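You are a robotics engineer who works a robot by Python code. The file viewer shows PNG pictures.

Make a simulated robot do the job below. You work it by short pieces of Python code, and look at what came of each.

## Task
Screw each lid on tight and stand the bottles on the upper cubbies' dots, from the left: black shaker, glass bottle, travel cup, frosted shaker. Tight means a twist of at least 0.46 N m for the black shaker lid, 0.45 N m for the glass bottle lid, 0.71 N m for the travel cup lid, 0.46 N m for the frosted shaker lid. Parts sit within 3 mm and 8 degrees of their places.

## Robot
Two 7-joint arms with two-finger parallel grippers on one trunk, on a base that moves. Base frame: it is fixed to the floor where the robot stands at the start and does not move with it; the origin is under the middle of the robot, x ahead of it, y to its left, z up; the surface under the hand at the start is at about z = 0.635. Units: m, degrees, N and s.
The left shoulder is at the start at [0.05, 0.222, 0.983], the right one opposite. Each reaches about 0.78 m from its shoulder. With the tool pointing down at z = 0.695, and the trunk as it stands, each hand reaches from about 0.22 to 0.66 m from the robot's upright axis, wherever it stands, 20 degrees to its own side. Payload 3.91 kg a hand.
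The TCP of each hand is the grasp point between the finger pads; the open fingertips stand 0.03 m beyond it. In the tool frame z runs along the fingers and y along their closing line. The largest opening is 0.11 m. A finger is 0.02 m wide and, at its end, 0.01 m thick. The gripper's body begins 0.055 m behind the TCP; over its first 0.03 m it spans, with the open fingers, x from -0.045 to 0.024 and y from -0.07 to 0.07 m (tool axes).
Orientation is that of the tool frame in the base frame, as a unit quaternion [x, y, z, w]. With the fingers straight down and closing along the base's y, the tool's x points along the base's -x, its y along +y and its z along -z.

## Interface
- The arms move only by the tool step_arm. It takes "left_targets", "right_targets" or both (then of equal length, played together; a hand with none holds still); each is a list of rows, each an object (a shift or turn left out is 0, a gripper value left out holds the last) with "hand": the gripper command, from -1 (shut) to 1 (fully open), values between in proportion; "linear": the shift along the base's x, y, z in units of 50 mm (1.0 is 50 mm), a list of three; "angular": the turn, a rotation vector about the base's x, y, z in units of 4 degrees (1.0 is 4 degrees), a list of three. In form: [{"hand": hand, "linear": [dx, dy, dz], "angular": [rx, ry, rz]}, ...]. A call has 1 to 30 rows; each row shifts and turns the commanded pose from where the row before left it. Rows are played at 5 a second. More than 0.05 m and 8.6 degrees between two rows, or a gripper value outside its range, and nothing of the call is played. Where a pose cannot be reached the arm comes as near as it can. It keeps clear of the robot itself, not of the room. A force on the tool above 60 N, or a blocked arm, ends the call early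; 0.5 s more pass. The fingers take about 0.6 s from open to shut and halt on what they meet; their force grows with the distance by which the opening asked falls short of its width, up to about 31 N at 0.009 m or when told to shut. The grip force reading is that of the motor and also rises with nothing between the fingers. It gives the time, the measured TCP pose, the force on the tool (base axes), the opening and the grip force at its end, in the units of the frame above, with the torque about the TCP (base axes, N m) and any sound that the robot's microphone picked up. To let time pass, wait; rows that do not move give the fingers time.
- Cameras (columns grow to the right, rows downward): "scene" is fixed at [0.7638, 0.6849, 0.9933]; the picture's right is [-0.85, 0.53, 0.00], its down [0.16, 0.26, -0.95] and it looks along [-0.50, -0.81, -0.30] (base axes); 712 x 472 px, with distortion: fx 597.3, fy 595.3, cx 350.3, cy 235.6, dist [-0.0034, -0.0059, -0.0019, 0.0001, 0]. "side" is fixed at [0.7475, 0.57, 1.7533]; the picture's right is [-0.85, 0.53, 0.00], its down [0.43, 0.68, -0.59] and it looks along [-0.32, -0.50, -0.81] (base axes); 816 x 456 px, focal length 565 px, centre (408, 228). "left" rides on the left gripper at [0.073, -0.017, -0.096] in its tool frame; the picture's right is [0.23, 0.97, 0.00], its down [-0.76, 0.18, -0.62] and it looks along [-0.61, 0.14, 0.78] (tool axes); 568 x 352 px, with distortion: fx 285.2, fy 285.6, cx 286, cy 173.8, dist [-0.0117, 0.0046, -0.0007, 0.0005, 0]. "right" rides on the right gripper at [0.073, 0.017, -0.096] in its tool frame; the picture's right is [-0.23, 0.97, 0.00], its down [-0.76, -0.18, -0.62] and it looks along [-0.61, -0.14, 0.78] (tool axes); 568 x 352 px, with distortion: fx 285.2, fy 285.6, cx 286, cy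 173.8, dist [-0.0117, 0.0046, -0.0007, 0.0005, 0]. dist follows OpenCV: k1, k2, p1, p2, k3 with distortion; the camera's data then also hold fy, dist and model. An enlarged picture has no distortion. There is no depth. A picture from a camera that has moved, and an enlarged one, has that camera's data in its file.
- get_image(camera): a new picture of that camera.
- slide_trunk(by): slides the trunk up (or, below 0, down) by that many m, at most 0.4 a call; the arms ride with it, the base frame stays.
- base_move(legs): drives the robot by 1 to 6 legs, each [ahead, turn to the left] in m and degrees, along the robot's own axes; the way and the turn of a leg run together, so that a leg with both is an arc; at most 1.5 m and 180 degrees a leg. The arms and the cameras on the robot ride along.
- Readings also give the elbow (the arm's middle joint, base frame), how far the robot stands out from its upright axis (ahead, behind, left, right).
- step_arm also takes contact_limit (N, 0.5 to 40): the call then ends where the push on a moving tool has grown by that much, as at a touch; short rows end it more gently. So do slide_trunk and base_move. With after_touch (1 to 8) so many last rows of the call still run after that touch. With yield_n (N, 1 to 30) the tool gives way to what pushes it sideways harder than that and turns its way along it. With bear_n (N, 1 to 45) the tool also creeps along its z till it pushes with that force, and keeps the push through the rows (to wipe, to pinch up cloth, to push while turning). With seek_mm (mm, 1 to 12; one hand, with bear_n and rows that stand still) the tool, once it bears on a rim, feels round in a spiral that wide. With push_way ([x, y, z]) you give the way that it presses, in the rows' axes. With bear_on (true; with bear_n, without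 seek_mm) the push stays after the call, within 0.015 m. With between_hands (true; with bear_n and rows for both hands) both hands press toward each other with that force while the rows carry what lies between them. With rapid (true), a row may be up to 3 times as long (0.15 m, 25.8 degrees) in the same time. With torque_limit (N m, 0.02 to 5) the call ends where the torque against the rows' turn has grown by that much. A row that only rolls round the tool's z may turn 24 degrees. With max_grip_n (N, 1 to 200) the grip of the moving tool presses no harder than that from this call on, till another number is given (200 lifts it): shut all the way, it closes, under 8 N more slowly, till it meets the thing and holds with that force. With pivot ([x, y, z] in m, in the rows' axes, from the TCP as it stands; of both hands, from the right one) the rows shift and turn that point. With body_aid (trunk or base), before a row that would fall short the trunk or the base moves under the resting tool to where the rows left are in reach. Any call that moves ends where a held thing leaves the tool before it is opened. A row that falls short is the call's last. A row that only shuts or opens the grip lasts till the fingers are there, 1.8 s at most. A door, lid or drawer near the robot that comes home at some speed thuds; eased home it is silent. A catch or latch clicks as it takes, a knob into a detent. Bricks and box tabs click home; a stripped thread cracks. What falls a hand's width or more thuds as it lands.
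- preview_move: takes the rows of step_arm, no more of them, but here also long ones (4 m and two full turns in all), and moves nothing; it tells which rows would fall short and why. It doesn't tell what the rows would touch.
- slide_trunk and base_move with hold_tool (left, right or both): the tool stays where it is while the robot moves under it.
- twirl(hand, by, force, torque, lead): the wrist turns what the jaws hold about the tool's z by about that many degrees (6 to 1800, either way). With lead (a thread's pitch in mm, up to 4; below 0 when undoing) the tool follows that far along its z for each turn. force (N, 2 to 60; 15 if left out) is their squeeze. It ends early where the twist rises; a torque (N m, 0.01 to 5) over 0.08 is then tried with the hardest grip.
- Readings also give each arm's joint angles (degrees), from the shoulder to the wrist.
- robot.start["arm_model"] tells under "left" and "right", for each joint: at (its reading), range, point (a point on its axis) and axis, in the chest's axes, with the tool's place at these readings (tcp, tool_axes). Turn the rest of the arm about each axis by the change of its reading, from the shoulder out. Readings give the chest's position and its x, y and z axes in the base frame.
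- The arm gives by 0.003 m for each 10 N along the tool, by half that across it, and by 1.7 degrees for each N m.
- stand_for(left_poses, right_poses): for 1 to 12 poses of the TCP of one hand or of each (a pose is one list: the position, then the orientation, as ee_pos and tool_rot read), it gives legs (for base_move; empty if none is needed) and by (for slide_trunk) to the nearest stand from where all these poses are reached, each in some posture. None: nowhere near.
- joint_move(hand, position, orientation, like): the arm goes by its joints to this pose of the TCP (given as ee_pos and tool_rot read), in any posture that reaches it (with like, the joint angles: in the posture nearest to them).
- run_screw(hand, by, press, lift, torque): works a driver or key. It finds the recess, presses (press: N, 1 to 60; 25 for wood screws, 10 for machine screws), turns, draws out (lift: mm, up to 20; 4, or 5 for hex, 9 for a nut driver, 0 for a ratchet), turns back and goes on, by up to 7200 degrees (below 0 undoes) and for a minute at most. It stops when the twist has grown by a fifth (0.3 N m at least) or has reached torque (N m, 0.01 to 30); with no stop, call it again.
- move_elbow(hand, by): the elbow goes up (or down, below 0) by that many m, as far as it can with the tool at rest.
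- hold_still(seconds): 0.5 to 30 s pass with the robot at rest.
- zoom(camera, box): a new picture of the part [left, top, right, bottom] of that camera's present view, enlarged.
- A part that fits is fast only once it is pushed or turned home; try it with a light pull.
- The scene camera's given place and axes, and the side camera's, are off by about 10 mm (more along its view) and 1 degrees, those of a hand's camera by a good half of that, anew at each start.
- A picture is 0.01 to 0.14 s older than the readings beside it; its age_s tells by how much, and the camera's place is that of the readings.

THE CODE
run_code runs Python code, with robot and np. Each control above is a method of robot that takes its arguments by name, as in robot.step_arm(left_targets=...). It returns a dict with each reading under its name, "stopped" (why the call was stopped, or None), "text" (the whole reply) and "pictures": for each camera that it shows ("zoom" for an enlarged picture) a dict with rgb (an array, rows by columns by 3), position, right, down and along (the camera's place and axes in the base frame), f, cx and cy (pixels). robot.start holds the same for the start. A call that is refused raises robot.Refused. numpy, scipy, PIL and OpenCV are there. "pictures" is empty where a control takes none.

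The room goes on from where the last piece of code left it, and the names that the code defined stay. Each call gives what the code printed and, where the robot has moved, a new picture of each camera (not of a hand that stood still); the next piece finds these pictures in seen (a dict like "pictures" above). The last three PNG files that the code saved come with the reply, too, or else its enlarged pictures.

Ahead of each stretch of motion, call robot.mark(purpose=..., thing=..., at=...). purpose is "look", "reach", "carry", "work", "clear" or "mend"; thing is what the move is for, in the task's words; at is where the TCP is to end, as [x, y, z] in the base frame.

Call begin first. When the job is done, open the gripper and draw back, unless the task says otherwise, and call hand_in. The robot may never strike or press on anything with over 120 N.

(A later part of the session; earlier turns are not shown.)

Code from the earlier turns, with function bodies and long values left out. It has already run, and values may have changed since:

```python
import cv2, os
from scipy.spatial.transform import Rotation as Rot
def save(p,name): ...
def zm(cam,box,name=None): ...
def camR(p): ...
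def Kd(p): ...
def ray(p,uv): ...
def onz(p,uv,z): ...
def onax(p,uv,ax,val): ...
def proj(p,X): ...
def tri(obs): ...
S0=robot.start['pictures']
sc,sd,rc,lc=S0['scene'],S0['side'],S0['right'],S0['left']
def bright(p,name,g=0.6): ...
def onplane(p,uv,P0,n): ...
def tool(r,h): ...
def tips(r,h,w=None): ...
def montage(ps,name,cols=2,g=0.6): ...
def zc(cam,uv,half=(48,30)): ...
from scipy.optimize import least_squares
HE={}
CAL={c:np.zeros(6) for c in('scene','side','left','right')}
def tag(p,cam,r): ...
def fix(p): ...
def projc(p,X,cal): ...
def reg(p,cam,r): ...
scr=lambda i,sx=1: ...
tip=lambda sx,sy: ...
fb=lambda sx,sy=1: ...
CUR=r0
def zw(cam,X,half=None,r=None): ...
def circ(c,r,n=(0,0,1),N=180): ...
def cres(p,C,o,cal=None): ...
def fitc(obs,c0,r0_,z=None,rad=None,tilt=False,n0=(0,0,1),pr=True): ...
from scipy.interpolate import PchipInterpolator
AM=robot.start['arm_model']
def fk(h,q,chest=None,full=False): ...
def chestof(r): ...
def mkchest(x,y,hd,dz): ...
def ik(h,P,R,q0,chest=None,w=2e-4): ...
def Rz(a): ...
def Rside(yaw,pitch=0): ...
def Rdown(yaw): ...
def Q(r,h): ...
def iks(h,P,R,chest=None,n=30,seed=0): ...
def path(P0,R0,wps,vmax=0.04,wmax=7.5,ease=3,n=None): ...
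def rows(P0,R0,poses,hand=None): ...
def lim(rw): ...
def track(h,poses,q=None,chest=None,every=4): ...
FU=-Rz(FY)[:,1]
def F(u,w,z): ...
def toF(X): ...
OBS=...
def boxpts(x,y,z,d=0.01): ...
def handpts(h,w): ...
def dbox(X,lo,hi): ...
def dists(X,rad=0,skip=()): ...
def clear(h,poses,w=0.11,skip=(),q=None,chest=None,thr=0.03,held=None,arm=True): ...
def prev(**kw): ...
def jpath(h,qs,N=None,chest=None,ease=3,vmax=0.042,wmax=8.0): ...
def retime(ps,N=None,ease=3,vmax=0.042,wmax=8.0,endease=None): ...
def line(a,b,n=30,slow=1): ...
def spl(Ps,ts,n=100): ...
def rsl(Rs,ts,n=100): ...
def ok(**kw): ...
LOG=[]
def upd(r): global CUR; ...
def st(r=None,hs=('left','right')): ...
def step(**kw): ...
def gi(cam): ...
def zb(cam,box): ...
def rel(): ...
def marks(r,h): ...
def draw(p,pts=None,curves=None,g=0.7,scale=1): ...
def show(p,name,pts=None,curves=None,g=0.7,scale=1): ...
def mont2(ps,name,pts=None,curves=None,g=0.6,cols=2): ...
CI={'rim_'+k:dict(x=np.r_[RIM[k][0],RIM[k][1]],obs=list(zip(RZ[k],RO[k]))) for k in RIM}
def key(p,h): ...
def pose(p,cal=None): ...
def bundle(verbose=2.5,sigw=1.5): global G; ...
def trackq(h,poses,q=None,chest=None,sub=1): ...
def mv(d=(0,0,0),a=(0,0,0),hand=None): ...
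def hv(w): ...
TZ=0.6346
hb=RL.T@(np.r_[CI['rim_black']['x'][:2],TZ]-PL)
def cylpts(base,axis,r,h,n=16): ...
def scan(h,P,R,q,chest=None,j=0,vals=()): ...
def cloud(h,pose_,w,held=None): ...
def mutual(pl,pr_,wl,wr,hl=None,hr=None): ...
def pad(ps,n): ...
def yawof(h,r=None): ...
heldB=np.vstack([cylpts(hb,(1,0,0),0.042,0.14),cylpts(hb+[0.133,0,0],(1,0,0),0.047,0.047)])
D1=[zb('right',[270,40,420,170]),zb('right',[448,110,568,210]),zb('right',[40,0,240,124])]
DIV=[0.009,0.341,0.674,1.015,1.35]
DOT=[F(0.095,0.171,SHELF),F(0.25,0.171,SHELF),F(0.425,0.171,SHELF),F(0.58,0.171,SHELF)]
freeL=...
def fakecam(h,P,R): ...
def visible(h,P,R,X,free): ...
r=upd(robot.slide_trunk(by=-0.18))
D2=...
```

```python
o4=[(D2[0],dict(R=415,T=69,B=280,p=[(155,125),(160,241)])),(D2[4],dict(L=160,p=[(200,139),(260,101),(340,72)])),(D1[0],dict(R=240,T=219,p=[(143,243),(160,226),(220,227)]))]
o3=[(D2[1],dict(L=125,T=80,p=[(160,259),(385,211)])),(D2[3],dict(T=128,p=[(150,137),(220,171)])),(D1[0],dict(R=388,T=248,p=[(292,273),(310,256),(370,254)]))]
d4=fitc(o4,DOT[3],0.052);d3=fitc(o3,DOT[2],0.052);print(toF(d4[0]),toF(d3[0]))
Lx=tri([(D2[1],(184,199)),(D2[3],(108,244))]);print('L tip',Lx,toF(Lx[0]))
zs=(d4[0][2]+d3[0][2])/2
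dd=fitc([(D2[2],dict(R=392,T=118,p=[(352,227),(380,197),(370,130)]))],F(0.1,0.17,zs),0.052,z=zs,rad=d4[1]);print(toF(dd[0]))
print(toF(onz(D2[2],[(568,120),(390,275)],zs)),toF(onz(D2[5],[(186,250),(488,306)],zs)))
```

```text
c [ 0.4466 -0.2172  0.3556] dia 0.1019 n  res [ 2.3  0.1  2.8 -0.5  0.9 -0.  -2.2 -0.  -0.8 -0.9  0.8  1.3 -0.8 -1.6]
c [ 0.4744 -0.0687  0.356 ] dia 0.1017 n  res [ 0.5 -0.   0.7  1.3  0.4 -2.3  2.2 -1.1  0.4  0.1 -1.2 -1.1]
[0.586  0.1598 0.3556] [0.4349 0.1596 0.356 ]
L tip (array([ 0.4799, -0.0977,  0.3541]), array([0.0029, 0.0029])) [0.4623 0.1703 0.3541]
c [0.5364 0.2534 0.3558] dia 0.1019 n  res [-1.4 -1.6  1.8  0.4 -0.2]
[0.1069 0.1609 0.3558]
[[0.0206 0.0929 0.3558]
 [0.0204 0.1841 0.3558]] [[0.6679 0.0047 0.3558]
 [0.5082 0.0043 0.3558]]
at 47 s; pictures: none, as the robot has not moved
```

```python
SHELF=0.3555;DIV=[0.011,0.344,0.677,1.01,1.343]
DOT=[np.r_[dd[0][:2],SHELF],F(0.256,0.16,SHELF),np.r_[d3[0][:2],SHELF],np.r_[d4[0][:2],SHELF]]
_d0=dists
BASE=None
def dists(X,rad=0,skip=()):
    o=_d0(X,rad,skip)
    bx,by,bh=BASE if BASE is not None else CUR['robot x, y, heading']
    Y=(X-[bx,by,0])@Rz(bh);dy=np.maximum(np.abs(np.abs(Y[:,1])-0.14)-0.05,0)
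    o['knee']=(np.hypot(np.maximum(np.hypot(Y[:,0]-0.1725,Y[:,2]-0.42)-0.06,0),dy)-rad).min()
    return o
print('reach',np.linalg.norm(np.array(AM['left']['point'][3])-AM['left']['point'][1]),np.linalg.norm(np.array(AM['left']['point'][5])-AM['left']['point'][3]))
for u in(0.34,0.3,0.26):
    for zb_ in(0.425,0.40):
        s=''
        for yaw in(-35,-28,-20,-12):
            R=Rside(yaw);P=F(u,-0.068,zb_)-R@hb
            v,uv=visible('left',P,R,circ(DOT[0],0.052,N=36),freeL);kn=dists((P-0.19*R[:,2])[None],0.05)['knee']
            s+='  y%d: %.2f (%d,%d) k%.3f'%(yaw,v,*uv,kn)
        print(u,zb_,s)
```

```text
reach 0.2982392831268208 0.28863052506621684
0.34 0.425   y-35: 0.19 (-65,177) k0.044  y-28: 0.44 (-14,158) k0.035  y-20: 0.72 (35,142) k0.028  y-12: 1.00 (78,132) k0.023
0.34 0.4   y-35: 0.08 (-81,156) k0.028  y-28: 0.39 (-24,138) k0.018  y-20: 0.67 (28,124) k0.010  y-12: 1.00 (74,114) k0.004
0.3 0.425   y-35: 0.47 (-8,173) k0.054  y-28: 0.69 (32,158) k0.041  y-20: 1.00 (74,145) k0.033  y-12: 0.67 (111,137) k0.028
0.3 0.4   y-35: 0.42 (-18,153) k0.040  y-28: 0.64 (25,139) k0.025  y-20: 1.00 (69,128) k0.015  y-12: 0.83 (108,120) k0.010
0.26 0.425   y-35: 0.67 (41,169) k0.077  y-28: 0.78 (75,158) k0.058  y-20: 0.58 (111,148) k0.041  y-12: 0.44 (143,142) k0.032
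0.26 0.4   y-35: 0.69 (34,150) k0.065  y-28: 1.00 (70,140) k0.044  y-20: 0.72 (107,131) k0.025  y-12: 0.56 (141,126) k0.015
at 47 s; pictures: none, as the robot has not moved
```

```python
PL,RL=tool(CUR,'left');b0=toF(PL+RL@hb);print(b0)
def bpath(hb,pts,ts,n=100):
    "bottle-base path in furniture coords (u,w,z,yaw)"
    A=PchipInterpolator(ts,np.array(pts,float))(np.linspace(0,1,n))
    return [(F(*a[:3])-Rside(a[3])@hb,Rside(a[3])) for a in A]
def azim(R): return np.degrees(np.arctan2(R[1,2],R[0,2]))
ps=bpath(hb,[(*b0,azim(RL)),(0.41,-0.088,0.44,-41),(0.275,-0.07,0.405,-25)],[0,0.5,1]);ps[0]=(PL,RL)
pl=retime(ps,vmax=0.036);print(lim(rows(PL,RL,pl)));track('left',pl,every=3);clear('left',pl,w=0.081,held=heldB,thr=0.04)
print(visible('left',*pl[-1],circ(DOT[0],0.052,N=36),freeL))
t=ok(left_targets=rows(PL,RL,pl));print(t)
if t.startswith('every'):
    robot.mark(purpose='carry',thing='black shaker',at=pl[-1][0].tolist())
    r=step(left_targets=rows(PL,RL,pl))
    D3=[zw('left',DOT[0],(72,45)),zw('right',DOT[2]),zw('right',DOT[0]),zw('right',DOT[1])]
    mont2(D3,'m1.png',None,[circ(d,0.051) for d in DOT])
```

```text
[ 0.5623 -0.105   0.4807]
(11, np.float64(0.0343), np.float64(3.89))
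0 [ 0.189 -0.13   0.579] [  74.   16. -115.  117.  -41.  -55.  -68.] el [0.15 0.29 0.68] 
3 [ 0.213 -0.049  0.556] [  72.   29. -119.  121.  -49.  -58.  -64.] el [0.12 0.35 0.67] 
6 [0.242 0.046 0.529] [  70.   42. -122.  120.  -56.  -61.  -58.] el [0.09 0.41 0.67] 
9 [0.268 0.126 0.508] [  69.   50. -123.  116.  -60.  -63.  -52.] el [0.06 0.44 0.68] 
10 [0.271 0.134 0.505] [  68.   50. -123.  116.  -60.  -64.  -51.] el [0.05 0.44 0.68] 
left clear: [('fore', 'knee', 0.028, 8), ('held', 'div', 0.031, 7), ('held', 'top', 0.035, 7)]
(np.float64(1.0), array([ 71.1983, 138.5658]))
every row is in reach
t 50.2 stopped None base [-0.1795, -0.0012, -0.2] chest [-0.1792, 0.0003, 0.7609]
left [0.2685 0.1341 0.5036] z [ 0.907 -0.421 -0.003] x [0.005 0.003 1.   ] w 0.0808 g 30.4 F [-0.5, 0.1, -0.9] T [0.05, 0.01, -0.02] q [67.7, 50.8, -122.2, 116.3, -60.2, -63.8, -51.4] el [0.0526, 0.4415, 0.6767]
right [ 0.1321 -0.2801  0.705 ] z [ 0.002  0.004 -1.   ] x [-0.971 -0.238 -0.002] w 0.11 g 0.0 F [0.3, -0.1, 0.7] T [-0.03, -0.01, -0.02] q [-26.1, 111.9, 47.9, 126.5, 117.5, -93.2, 37.0] el [-0.0631, -0.4925, 0.8694]
  * left joints allow a turn about the tool's z of [130.0, -240.0]
m1.png tile 568 351
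at 50 s; pictures: scene, left, side, m1.png
```

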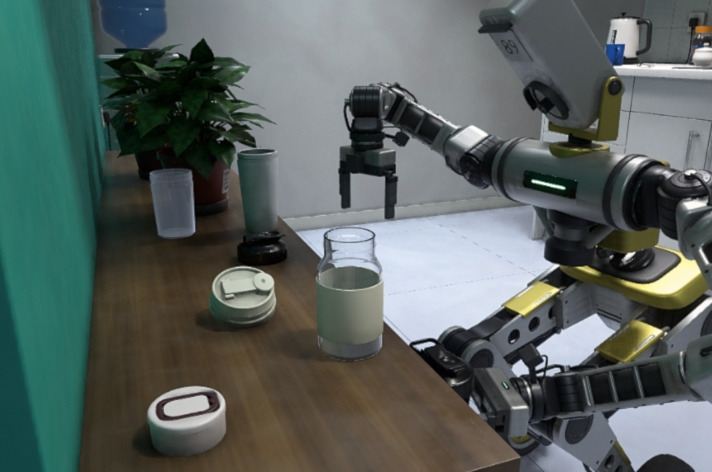

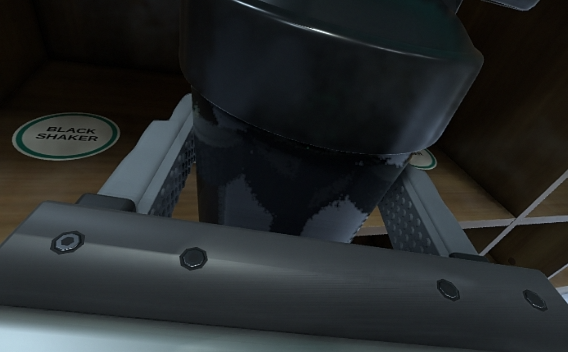

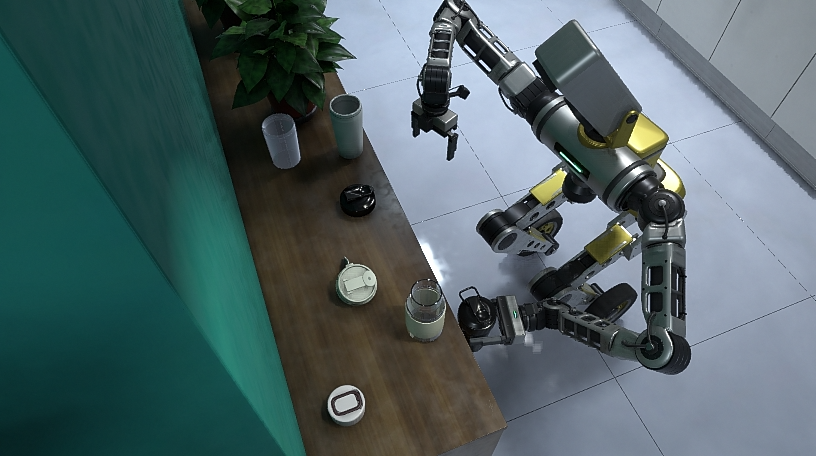

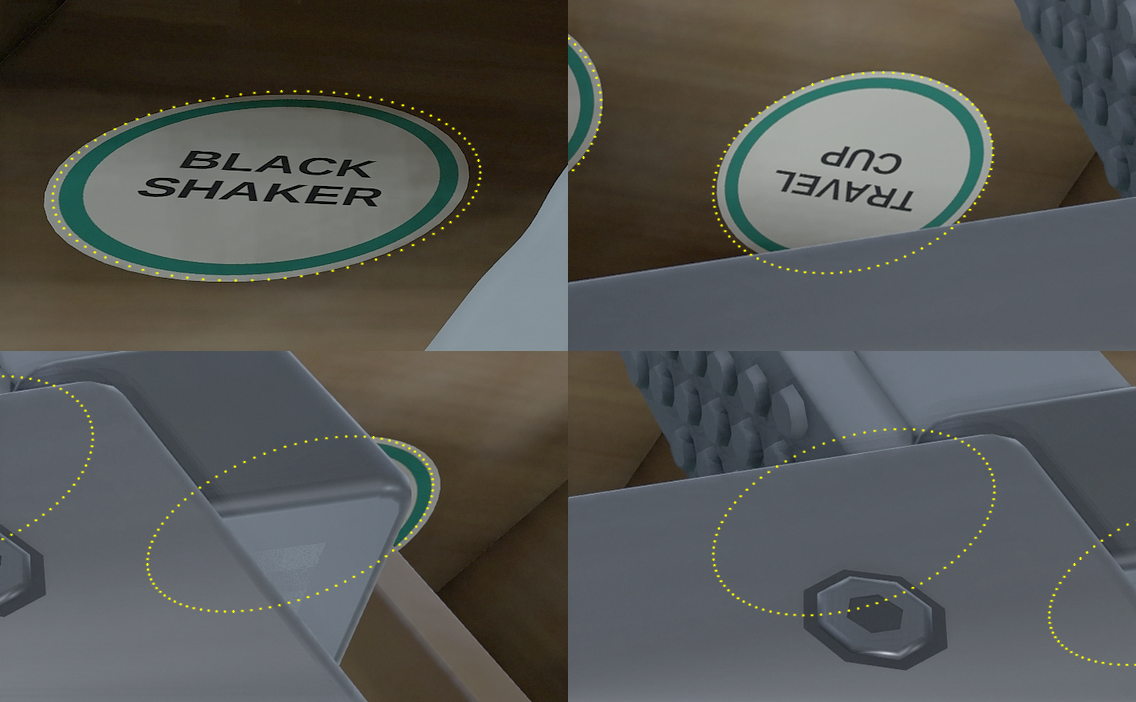

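```python
from scipy.ndimage import map_coordinates,gaussian_filter
def snap(p,c,r,n=(0,0,1),win=14,sign=-1,N=120,chan=None,minc=12):
    C=circ(c,r,n,N);uv=projc(p,C,CAL);cen=uv.mean(0)
    im=p['rgb'].astype(float);im=im.mean(2) if chan is None else im@np.array(chan,float);im=gaussian_filter(im,0.8)
    t=np.roll(uv,-1,0)-np.roll(uv,1,0);nn=np.c_[t[:,1],-t[:,0]];nn/=np.linalg.norm(nn,axis=1,keepdims=True);nn*=np.sign(((uv-cen)*nn).sum(1))[:,None]
    s=np.arange(-win,win+0.01,0.25);out=[];H,W_=im.shape
    for q,m in zip(uv,nn):
        X=q+s[:,None]*m
        if X.min()<1 or X[:,0].max()>W_-2 or X[:,1].max()>H-2: continue
        g=np.gradient(map_coordinates(im,[X[:,1],X[:,0]],order=1))*4*sign if sign else np.abs(np.gradient(map_coordinates(im,[X[:,1],X[:,0]],order=1))*4)
        g=gaussian_filter(g,2);i=g.argmax()
        if g[i]*3>minc and 2<i<len(s)-3: out.append(X[i])
    return np.array(out)
def fitr(obs,c0,r_,z=None,rad=None,n0=(0,0,1),tilt=False):
    def un(x): return [x[0],x[1],x[2] if z is None else z],(x[3] if rad is None else rad),((x[4],x[5],1) if tilt else n0)
    x0=np.r_[c0,r_,0,0]
    def f(x):
        c,r,n=un(x);C=circ(c,r,n,720);return np.concatenate([cres(p,C,{'p':o}) for p,o in obs]+[1e-3*(x-x0)])
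    s=least_squares(f,x0,x_scale=0.001,loss='cauchy',f_scale=0.7);c,r,n=un(s.x);e=s.fun[:-6]
    return np.array(c),r,(np.abs(e)<1).sum(),len(e),np.array(n)
def ring(p,c,**kw):
    "teal ring of a dot: its inner and outer edge"
    return snap(p,c,0.051,chan=(1,0,0),**kw)
def fitdot(ps,c,z=None,rad=None,wins=(14,4)):
    r=0.051
    for w in wins:
        obs=[(p,snap(p,c,r,win=w,chan=(0,0,1))) for p in ps];obs=[o for o in obs if len(o[1])]
        c,r,k,n,_=fitr(obs,c,r,z,rad)
    print('dot',c,'F',toF(c),'dia %.4f'%(2*r),k,n);return c,r
c1=DOT[0]+[0.001,0.003,0]
a=fitdot([D3[0]],c1,z=SHELF,wins=(6,3));a=fitdot([D3[0]],a[0],rad=0.051,wins=(3,))
b=fitdot([D2[0]],DOT[3],z=SHELF,wins=(5,3));b=fitdot([D3[1]],DOT[2],z=SHELF,wins=(5,3));b=fitdot([D2[1]],DOT[2],z=SHELF,wins=(5,3))
for r_ in LOG:
    s=''
    for h in('left','right'):
        P,R=tool(r_,h);Pf,Rf=fk(h,Q(r_,h),chestof(r_));s+=str(np.round((Pf-P)*1e3,1))+str(np.round(np.degrees(Rot.from_matrix(Rf@R.T).as_rotvec()),2))
    print(r_['time'],s)
rel()
```

```text
dot [0.5351 0.2557 0.3555] F [0.1048 0.1592 0.3555] dia 0.1002 120 120
dot [0.542  0.2569 0.3512] F [0.1024 0.1657 0.3512] dia 0.1020 50 50
dot [ 0.4458 -0.2175  0.3555] F [0.5864 0.159  0.3555] dia 0.1003 102 102
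dot [ 0.473  -0.0684  0.3555] F [0.4348 0.1582 0.3555] dia 0.1003 89 90
dot [ 0.4741 -0.0697  0.3555] F [0.4359 0.1595 0.3555] dia 0.1003 63 66
4.8 [-1.1  0.6 -0.5][0.   0.09 0.  ][0.3 0.7 1.3][-0.01 -0.11 -0.01]
6.0 [-0.6 -0.6  0.5][0.08 0.02 0.08][ 0.3 -0.2  0.3][-0.06  0.09 -0.02]
9.1 [ 0.4  0.1 -1.2][-0.    0.    0.03][ 0.  -0.1 -0.2][-0.   -0.08  0.09]
10.4 [ 0.4 -0.7  0.3][-0.03 -0.09  0.03][-0.  -1.2 -0.9][0.04 0.08 0.04]
16.1 [0.1 0.4 1.8][-0.09 -0.05  0.06][-0.4  0.4  1.3][ 0.07 -0.11  0.04]
17.5 [0.2 0.6 1.7][-0.   -0.02  0.04][-1.5  0.6  0.9][ 0.09  0.01 -0.06]
19.6 [-0.6  0.1  1.4][-0.08 -0.01 -0.25][-1.5 -0.3  1.1][ 0.08 -0.03 -0.03]
26.1 [-1.7 -1.5  2.6][-0.03 -0.05 -0.07][-2.   0.3  2.8][-0.05 -0.11  0.12]
29.9 [-1.4 -1.5  2.7][-0.05  0.08 -0.1 ][-0.  -0.   0.6][-0.03  0.01  0.06]
35.2 [-0.1 -1.9  1.3][ 0.    0.06 -0.14][ 0.5  1.1 -0. ][-0.02  0.03  0.01]
36.8 [-0.  -1.7  1.8][-0.08 -0.03 -0.01][ 0.8  0.8 -0.1][-0.01 -0.02 -0.07]
38.5 [ 0.1 -1.5  1.9][-0.08 -0.08  0.07][0.9 0.2 1. ][-0.19 -0.12 -0.04]
39.4 [-0.1 -1.4  1.1][0.12 0.03 0.01][0.7 0.3 0.7][ 0.08  0.09 -0.05]
43.1 [ 0.4 -1.4  0.5][-0.02  0.01  0.19][0.3 0.4 0.4][-0.02  0.03  0.06]
44.7 [-1.9  1.   1. ][0.03 0.12 0.08][-1.8  0.7  0.6][-0.11  0.03  0.09]
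47.5 [-1.5 -0.  -0.3][ 0.02 -0.02  0.01][-0.9  0.7 -0.8][0.   0.05 0.19]
50.2 [ 0.6  0.6 -1. ][ 0.09 -0.15 -0.01][ 1.1 -0.4 -1.3][-0.06 -0.11  0.1 ]
left cam in tool [ 0.0734 -0.0161 -0.0965] rot [ 0.1031 -0.0597  0.0274] fk-P [ 0.0006  0.0006 -0.001 ]
right cam in tool [ 0.0731  0.0158 -0.0966] rot [-0.0152  0.0944 -0.1495] fk-P [ 0.0011 -0.0004 -0.0013]
at 50 s; pictures: none, as the robot has not moved
```

```python
SHELF=0.3558;DOT[0]=np.array([0.5350,0.2556,SHELF]);DOT[2]=np.array([0.4735,-0.069,SHELF]);DOT[3]=np.array([0.4458,-0.2175,SHELF]);DOT[1]=F(0.2555,0.159,SHELF)
hb=np.array([-0.1003,0,0.0077])
def best(h,r=None,cam=True):
    "blend of the three pose readings"
    r=r or CUR;P,R=tool(r,h);Pf,Rf=fk(h,Q(r,h),chestof(r));p=robot.get_image(camera=h)['pictures'][h]
    Rc=camR(p)@HE[h][1].T;Rm=Rot.from_matrix([R,Rf,Rc]).mean().as_matrix();Pc=np.array(p['position'])-Rm@HE[h][0]
    return 0.5*P+0.3*Pc+0.2*Pf,Rm
PL,RL=best('left');b0=toF(PL+RL@hb);d0=toF(DOT[0])
ps=bpath(hb,[(*b0,azim(RL)),(0.165,-0.025,0.385,-15),(0.114,0.085,0.374,-9),(d0[0],d0[1],SHELF+0.007,-8.5)],[0,0.4,0.76,1]);ps[0]=(PL,RL)
ps=[(p,r,1+0.9*i/100) for i,(p,r) in enumerate(ps)]
pl=retime(ps,vmax=0.038);print(lim(rows(PL,RL,pl)));track('left',pl,every=3);clear('left',pl,w=0.081,held=heldB,thr=0.04)
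t=ok(left_targets=rows(PL,RL,pl));print(t)
if t.startswith('every'):
    robot.mark(purpose='carry',thing='black shaker',at=(pl[-1][0]-[0,0,0.007]).tolist())
    r=step(left_targets=rows(PL,RL,pl))
    P,R=best('left');print('base',P+R@hb,'err',P+R@hb-DOT[0],R[:,0])
```

```text
(15, np.float64(0.0307), np.float64(2.49))
0 [0.271 0.143 0.502] [  68.   52. -122.  116.  -61.  -64.  -51.] el [0.05 0.45 0.68] 
3 [0.312 0.212 0.49 ] [  69.   56. -122.  107.  -62.  -61.  -42.] el [0.04 0.46 0.69] 
6 [0.38  0.252 0.481] [  70.   51. -119.   93.  -58.  -57.  -35.] el [0.06 0.44 0.68] 
9 [0.45  0.262 0.475] [  70.   42. -117.   75.  -56.  -50.  -29.] el [0.09 0.41 0.67] 
12 [0.511 0.259 0.466] [  68.   30. -116.   52.  -60.  -43.  -17.] el [0.11 0.36 0.65] 
14 [0.527 0.257 0.463] [  67.   26. -117.   43.  -63.  -41.  -11.] el [0.12 0.34 0.65] 
left clear: [('held', 'shelf', 0.007, 14), ('finger', 'div', 0.027, 14), ('body', 'div', 0.028, 14), ('fore', 'knee', 0.029, 0), ('held', 'div', 0.037, 14)]
every row is in reach
t 53.7 stopped None base [-0.1795, -0.0012, -0.2] chest [-0.1799, -0.0005, 0.7637]
left [0.5295 0.2555 0.4631] z [ 0.989 -0.147  0.002] x [-0.003 -0.005  1.   ] w 0.0808 g 30.4 F [0.8, 0.2, -0.4] T [-0.01, 0.01, 0.0] q [66.2, 24.7, -115.8, 41.0, -64.2, -40.4, -10.0] el [0.1204, 0.3281, 0.643]
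right [ 0.1321 -0.2801  0.7051] z [ 0.002  0.002 -1.   ] x [-0.971 -0.238 -0.002] w 0.11 g 0.0 F [-0.6, 0.4, 0.3] T [0.0, 0.03, -0.02] q [-26.2, 111.8, 47.8, 126.7, 117.4, -93.1, 37.1] el [-0.0646, -0.4932, 0.8687]
  * left joints allow a turn about the tool's z of [170.0, -180.0]
base [0.5377 0.2549 0.3634] err [ 0.0027 -0.0007  0.0076] [-0.0019 -0.0044  1.    ]
at 54 s; pictures: scene, left, side
```

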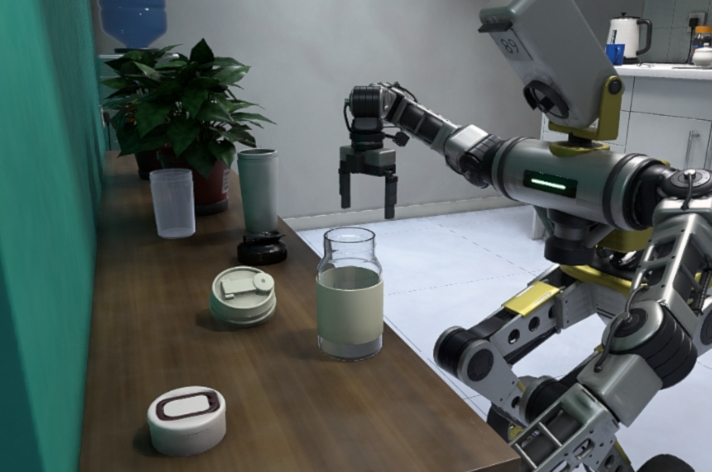

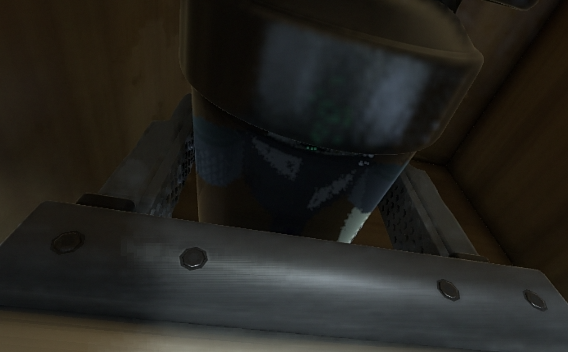

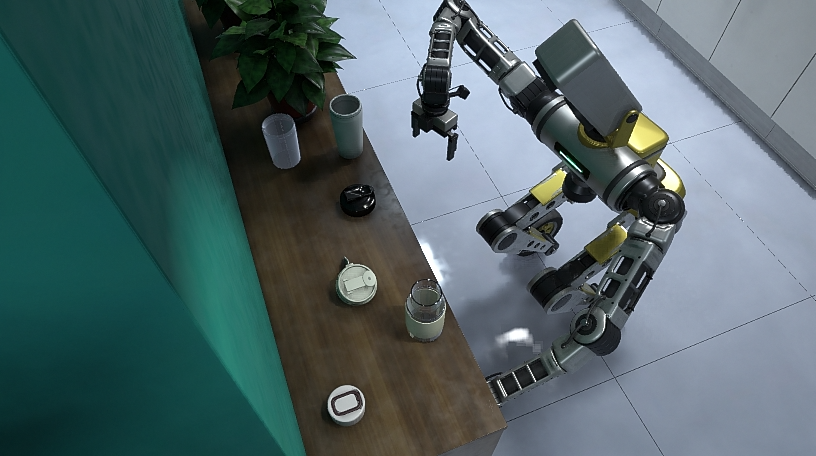

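```python
print(fk('left',Q(CUR,'left'),(np.array([-0.18,0.0002,0.7625]),chestof(CUR)[1]))[0])
r=step(left_targets=[mv((-0.0016,0.0004,-0.002)),mv((-0.0008,0.0002,-0.002))]+[mv((0,0,-0.0015))]*6,contact_limit=3)
P,R=best('left');print('base',P+R@hb,'err',P+R@hb-DOT[0],R[:,0])
print(fk('left',Q(CUR,'left'),(np.array([-0.18,0.0002,0.7625]),chestof(CUR)[1]))[0])
```

```text
[0.5294 0.2565 0.4625]
t 55.4 stopped stopped in row 6 (left hand): the force on the tool changed by as much as was asked; the commanded pose now lies on the row's line, as far along as the tool got base [-0.1795, -0.0012, -0.2] chest [-0.1799, -0.0005, 0.7637]
left [0.5283 0.2584 0.4571] z [ 0.989 -0.147  0.003] x [-0.003 -0.003  1.   ] w 0.0808 g 30.4 F [0.4, 0.6, 0.5] T [-0.01, -0.06, 0.02] q [65.4, 24.3, -115.8, 40.0, -64.9, -40.9, -9.1] el [0.1199, 0.3276, 0.6375]
right [ 0.132  -0.2801  0.705 ] z [ 0.002  0.004 -1.   ] x [-0.971 -0.238 -0.002] w 0.11 g 0.0 F [0.2, 0.5, 0.1] T [-0.02, 0.0, -0.03] q [-26.2, 111.8, 47.8, 126.7, 117.4, -93.1, 37.1] el [-0.0646, -0.4932, 0.8687]
  * left joints allow a turn about the tool's z of [170.0, -180.0]
  * stopped in row 6 (left hand) the force on the tool changed by as much as was asked; the commanded pose now lies on the row's line, as far along as the tool got
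base [0.5356 0.2563 0.3573] err [0.0006 0.0007 0.0015] [-0.0039 -0.0031  1.    ]
[0.5275 0.2572 0.4574]
at 55 s; pictures: scene, left, side
```

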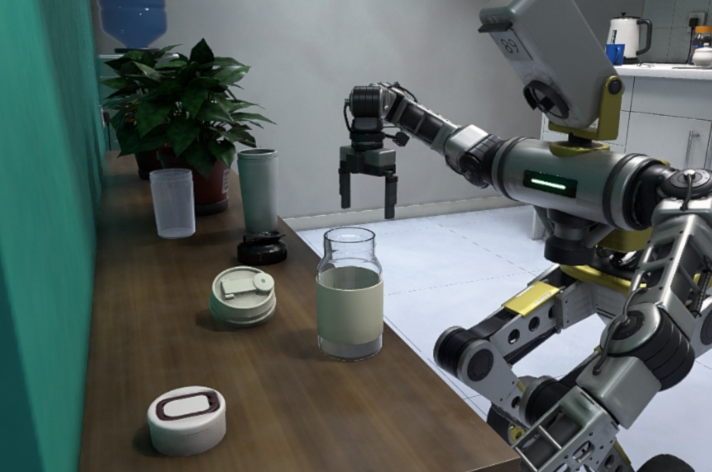

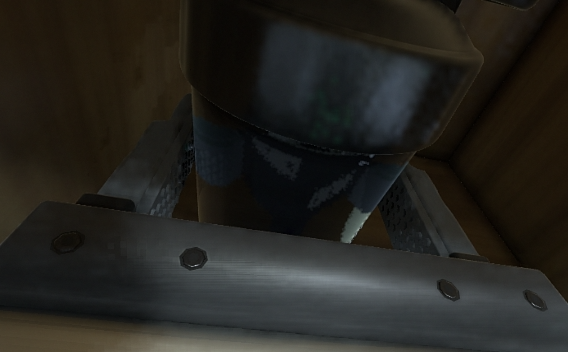

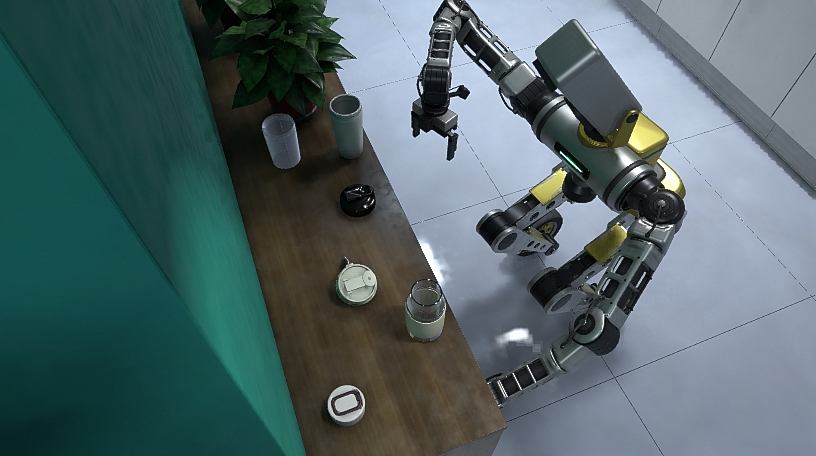

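```python
PL,RL=tool(CUR,'left');Pout=PL-0.125*RL[:,2]+[0,-0.006,0.02]
pl=[(PL,RL)]*2+retime(list(zip(spl([PL,PL-0.05*RL[:,2]+[0,0,0.002],Pout],[0,0.4,1]),rsl([RL,RL],[0,1]))),vmax=0.03)
hs=[hv(0.088),hv(0.099)]+[hv(0.099)]*(len(pl)-2)
robot.mark(purpose='clear',thing='black shaker',at=Pout.tolist())
r=step(left_targets=rows(PL,RL,pl,hs))
D4=[zw('left',DOT[0]+[0,0,0.01],(96,60)),zw('left',DOT[1],(96,60))]
show(D4[0],'m1.png',None,[circ(d,0.05) for d in DOT[:2]],g=0.5,scale=2);show(D4[1],'m2.png',None,[circ(d,0.05) for d in DOT[:2]],g=0.5)
```

```text
t 58.1 stopped None base [-0.1795, -0.0012, -0.2] chest [-0.1799, -0.0005, 0.7634]
left [0.4036 0.2704 0.4764] z [ 0.989 -0.147  0.004] x [-0.005 -0.005  1.   ] w 0.0989 g 0.1 F [0.8, -1.1, 1.0] T [0.0, 0.0, -0.03] q [67.6, 49.5, -115.6, 86.4, -56.9, -54.7, -34.2] el [0.0574, 0.4358, 0.6756]
right [ 0.1321 -0.2801  0.7051] z [ 0.002  0.004 -1.   ] x [-0.971 -0.238 -0.002] w 0.11 g 0.0 F [0.6, 1.1, -0.1] T [0.02, 0.03, 0.01] q [-26.1, 111.8, 47.8, 126.6, 117.4, -93.1, 37.0] el [-0.0646, -0.4932, 0.8687]
  * left joints allow a turn about the tool's z of [150.0, -220.0]
at 58 s; pictures: scene, left, side, m1.png, m2.png
```

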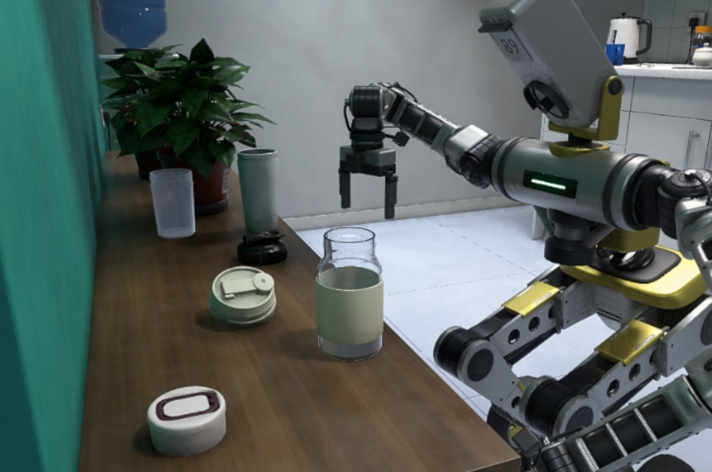

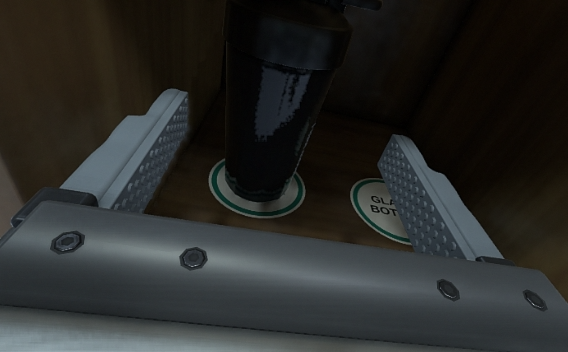

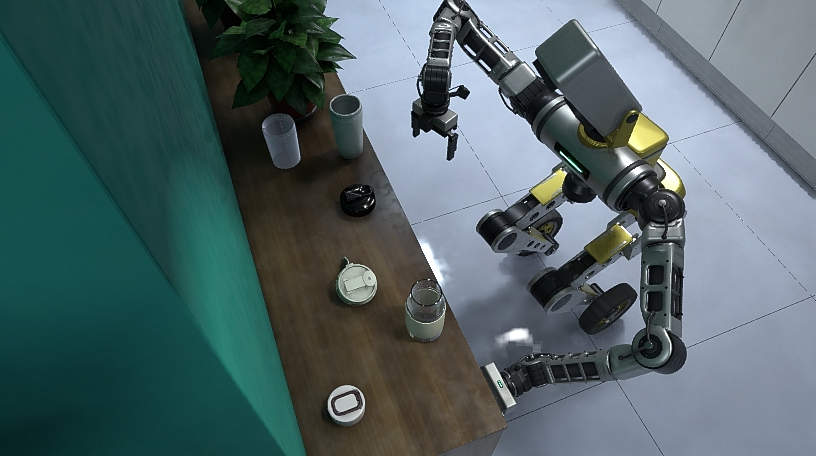

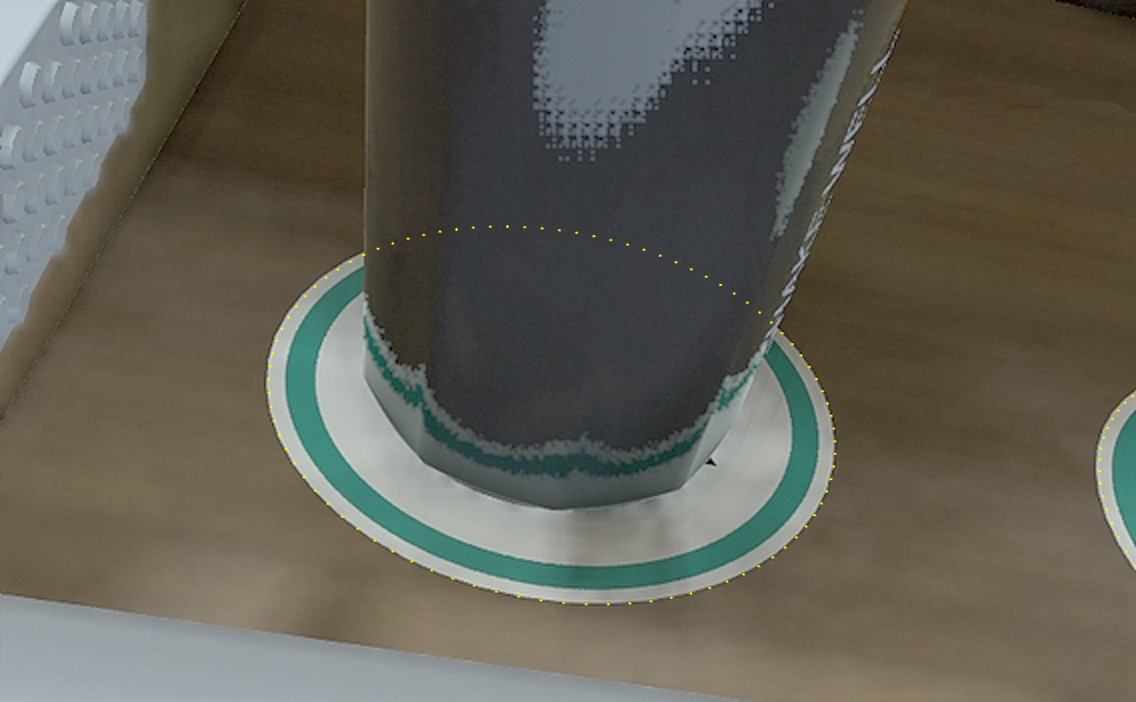

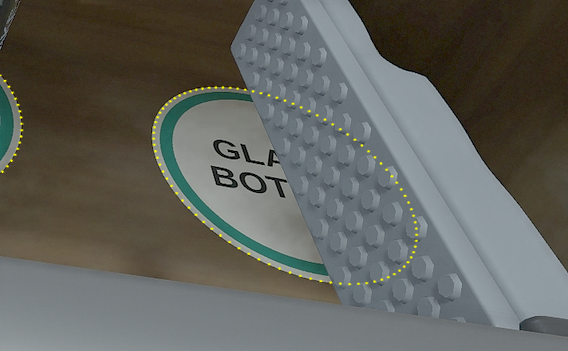

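```python
a=fitdot([D4[0]],DOT[0],z=SHELF,wins=(3,2));b=fitdot([D4[1]],DOT[1],z=SHELF,rad=0.05005,wins=(3,2))
cor=np.array([(363,372),(424,462),(556,510),(682,488),(743,405)])/2-0.25
for dz in(0,0.002):
    X=onz(D4[0],cor,SHELF+dz);print(np.round((X-a[0])[:,:2]*1e3,1).tolist(),np.round(np.linalg.norm(np.diff(X,axis=0),axis=1)*1e3,1))
    s=least_squares(lambda x:np.linalg.norm(X[:,:2]-x[:2],axis=1)-x[2],np.r_[a[0][:2],0.03]);print(dz,'offset',(s.x[:2]-a[0][:2])*1e3,s.x[2],s.fun*1e3)
p=zb('left',[200,0,400,124])
zl=SHELF+0.1345
show(p,'m1.png',None,[circ(np.r_[a[0][:2],zl],0.046)],g=0.45,scale=2)
```

```text
dot [0.5354 0.2558 0.3558] F [0.1046 0.1594 0.3558] dia 0.1002 85 85
dot [0.5071 0.1082 0.3558] F [0.2549 0.159  0.3558] dia 0.1001 63 63
[[1.4, 34.1], [-20.5, 24.0], [-30.2, 2.9], [-23.5, -19.2], [-0.8, -33.7]] [24.1 23.3 23.  26.9]
0 offset [4.0678 0.2602] 0.03409325368497935 [-0.112   0.0636  0.2617 -0.3963  0.1829]
[[-1.0, 34.3], [-22.6, 24.3], [-32.2, 3.3], [-25.6, -18.5], [-3.1, -32.8]] [23.8 23.  22.8 26.6]
0.002 offset [1.6659 0.7514] 0.03373340228202456 [-0.1108  0.0629  0.259  -0.3921  0.181 ]
at 58 s; pictures: m1.png
```

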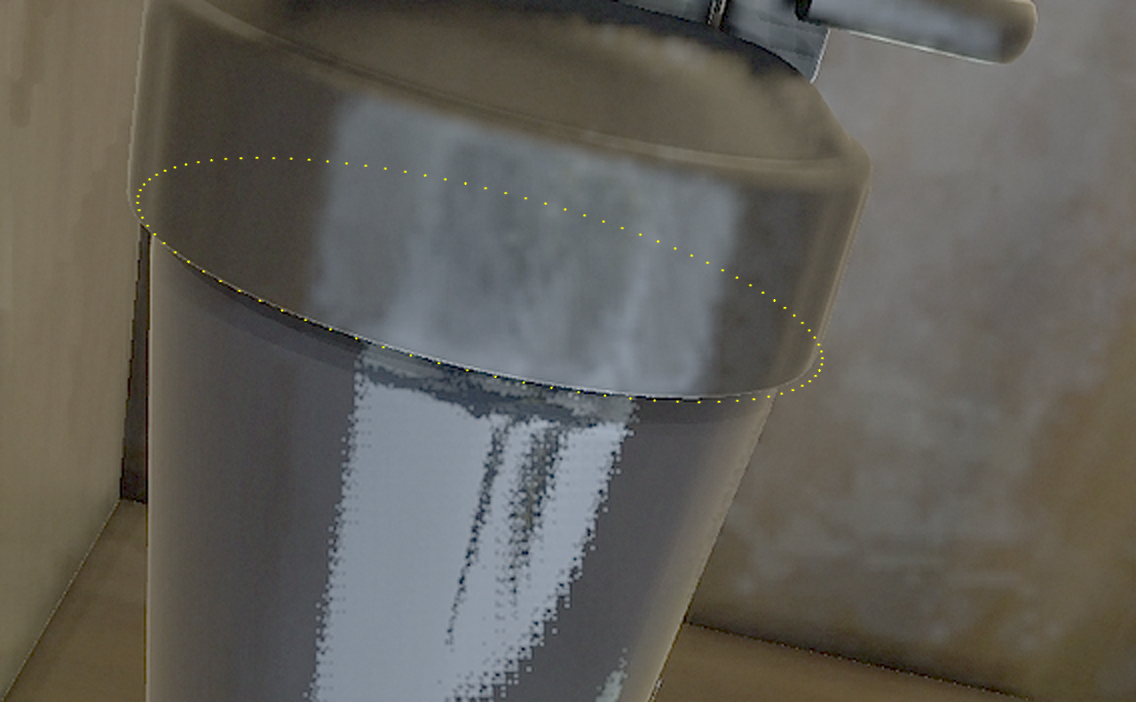

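```python
DOT[1]=np.array([0.5070,0.1081,SHELF]);OBS['black']=[DOT[0][:2].copy(),0.047,SHELF,SHELF+0.18]
OBS['loop']=[DOT[0][:2]+0.05*FU[:2],0.025,SHELF+0.165,SHELF+0.18]
cG=CI['rim_glass']['x'][:3].copy()
p=zw('scene',np.r_[cG[:2],0.71],(105,70))
show(p,'m1.png',None,[circ(np.r_[cG[:2],z],0.04) for z in(0.6346,0.66,0.70,0.72)]+[circ(cG,0.0308)],scale=1.5)
cW=CI['T_Wb']['x'][:3].copy()
q=[zw('scene',cW+[0,0,0.015]),zw('side',cW+[0,0,0.015])];mont2(q,'m2.png',None,[circ(cW,0.0348),circ(cW+[0,0,0.025],0.036)])
```

```text
m2.png tile 816 475
at 58 s; pictures: m1.png, m2.png
```

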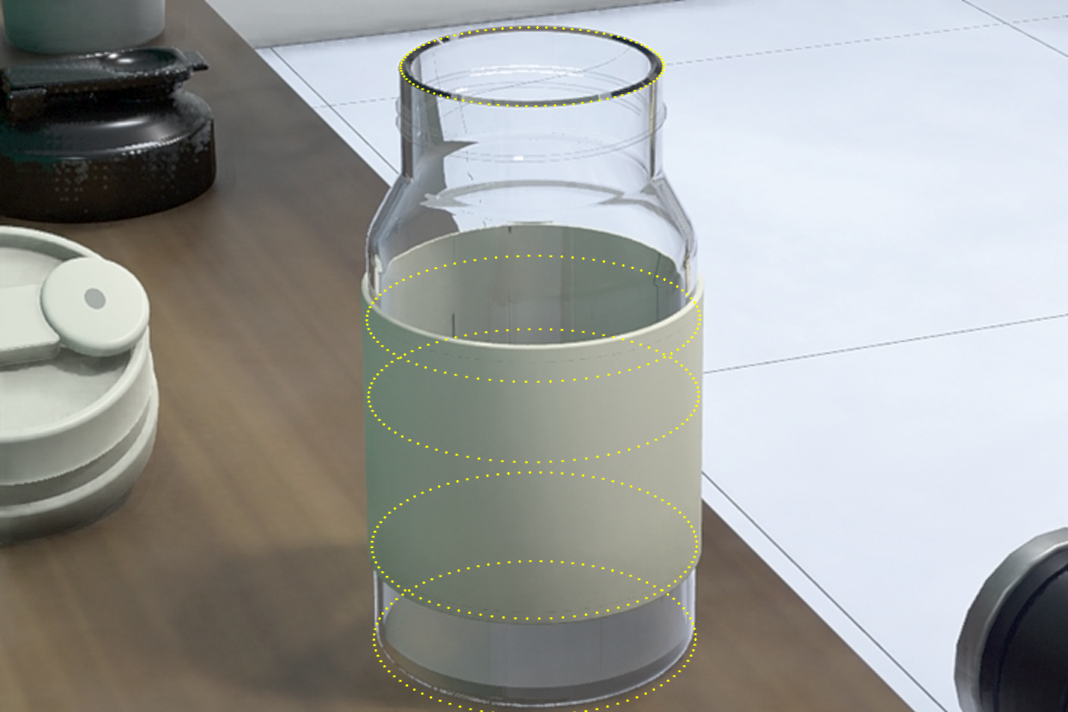

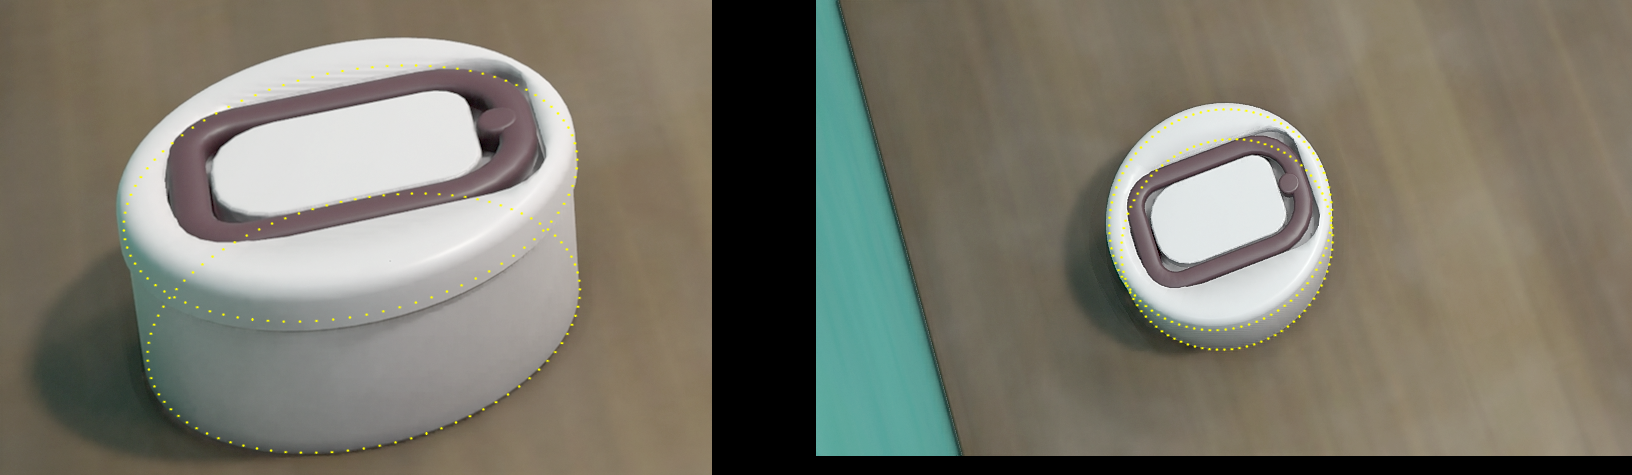

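```python
print('wall',toF(onz(sd,[(305,455),(240,215)],TZ)))
chT=mkchest(0.02,-0.02,-11,-0.04)
print(toF(chT[0]))
print('lid yaw -12');_=iks('left',np.r_[cW[:2],0.668],Rdown(-12),chT,n=14)
RgG=Rside(35);gG=np.r_[cG[:2],0.714]-0.01*RgG[:,2]
print('glass');_=iks('right',gG,RgG,chT,n=14)
print('lid on glass');_=iks('left',np.r_[cG[:2],0.80],Rdown(100),chT,n=14)
```

```text
wall [[0.0924 0.3827 0.6346]
 [0.7009 0.3807 0.6346]]
[ 0.4711 -0.296   0.9445]
lid yaw -12
[  93.   35. -118.   53.  -71.   71. -167.] elbow [0.39 0.29 0.95]
[  62.   31.  -44.   53. -127.   97. -171.] elbow [0.37 0.28 0.83]
[  59.   28.  -36.   53.   45. -100.    7.] elbow [0.37 0.27 0.82]
[ 56.   2.  21.  53. 163. 107. 160.] elbow [0.37 0.16 0.79]
[  60.   -5.   39.   53.  -37. -103.  -28.] elbow [0.37 0.12 0.81]
[ 76. -14.  80.  53. -75. -87. -39.] elbow [0.38 0.08 0.88]
[ 88. -14. 106.  53. -98. -76. -39.] elbow [0.39 0.08 0.93]
[102.  -3. 146.  53.  40.  59. 150.] elbow [0.4  0.13 0.99]
glass
[  77.  -11. -127.   98.  -29.  -76.  -58.] elbow [ 0.31 -0.23  0.87]
[  67.   -5. -117.   98.  -36.  -69.  -69.] elbow [ 0.3  -0.26  0.82]
[  51.    1. -103.   98.  136.   58.   97.] elbow [ 0.26 -0.28  0.76]
[ 40.   3. -92.  98. -48. -49. -94.] elbow [ 0.21 -0.28  0.71]
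[  24.    1.  -78.   98.  -50.  -37. -109.] elbow [ 0.15 -0.26  0.67]
[  21.    0.  -74.   98.  -50.  -34. -113.] elbow [ 0.14 -0.25  0.67]
[ 20.   0. -74.  98. 130.  34.  66.] elbow [ 0.14 -0.25  0.67]
[   7.   -5.  -62.   98.  -44.  -23. -135.] elbow [ 0.08 -0.21  0.65]
[   3.   -7.  -58.   98.  -38.  -20. -145.] elbow [ 0.06 -0.2   0.65]
[   1.   -9.  -56.   98.  -34.  -18. -152.] elbow [ 0.05 -0.19  0.65]
[ -15.  -22.  -42.   98. -159.   15.  -46.] elbow [-0.   -0.12  0.68]
lid on glass
[ 128.   53. -125.  122.  107.  -76.  171.] elbow [0.31 0.38 1.05]
[ 108.   58. -102.  122.  -80.   88.   -6.] elbow [0.32 0.39 0.99]
[ 68.  53. -54. 122. -92. 112.  -4.] elbow [0.33 0.38 0.88]
[ 65.  52. -51. 122. -93. 114.  -4.] elbow [0.34 0.37 0.87]
[ 65.  52. -51. 122. -93. 114.  -4.] elbow [0.34 0.37 0.87]
[-30. 146.  25. 122. -54.  53. -21.] elbow [0.28 0.32 1.15]
at 58 s; pictures: none, as the robot has not moved
```

```python
PL,RL=tool(CUR,'left');q0=Q(CUR,'left')
Pa=PL-0.095*RL[:,2]+[0,0.005,0.035]
qa,_,_=ik('left',Pa,RL,q0)
Pb=np.array([0.235,0.285,0.72]);Rb=Rdown(-1)
qb,e,a=ik('left',Pb,Rb,np.array([125,50,-120,105,100,-80,10.]));print(np.round(qa),np.round(qb),e,a)
ps,qs=jpath('left',[qa,qb])
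Ps=spl([Pa,(0.262,0.30,0.585),Pb],[0,0.4,1],200)
ps=[(PL,RL)]+line((PL,RL),(Pa,RL))+[(p,r) for p,(_,r) in zip(Ps,ps)][1:]
pl=retime(ps,wmax=8.3);print(lim(rows(PL,RL,pl)));track('left',pl,every=3);clear('left',pl,thr=0.04)
print(ok(left_targets=rows(PL,RL,pl,1)))
```

```text
[  68.   66. -118.  110.  -60.  -60.  -42.] [ 135.   56. -121.  102.  115.  -93.   40.] 2.6680408306904676e-08 9.996153633348472e-06
(28, np.float64(0.0384), np.float64(8.12))
0 [0.393 0.272 0.48 ] [  68.   51. -116.   89.  -57.  -56.  -35.] el [0.05 0.44 0.68] 
3 [0.308 0.29  0.513] [  68.   66. -118.  111.  -58.  -62.  -42.] el [-0.01  0.49  0.7 ] 
6 [0.291 0.295 0.534] [  66.   66. -113.  121.  -40.  -76.  -39.] el [-0.01  0.49  0.7 ] 
9 [0.276 0.298 0.556] [  65.   63. -105.  128.  -24.  -91.  -31.] el [0.01 0.48 0.7 ] 
12 [0.264 0.3   0.579] [  65.   60.  -93.  132.   -5. -103.  -19.] el [0.02 0.47 0.69] 
15 [0.256 0.3   0.604] [  66.   57.  -79.  133.   15. -113.   -6.] el [0.03 0.46 0.69] 
18 [0.248 0.298 0.631] [  84.   57.  -84.  129.   44. -114.   17.] el [0.05 0.46 0.75] 
21 [0.241 0.295 0.662] [  89.   58.  -76.  122.   67. -114.   31.] el [0.04 0.46 0.77] 
24 [0.236 0.29  0.696] [  93.   58.  -70.  111.   87. -114.   41.] el [0.04 0.46 0.78] 
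27 [0.235 0.285 0.72 ] [  96.   58.  -70.  102.   99. -114.   46.] el [0.04 0.46 0.79] 
left clear: [('finger', 'div', 0.022, 0)]
every row is in reach
at 58 s; pictures: scene, side
```

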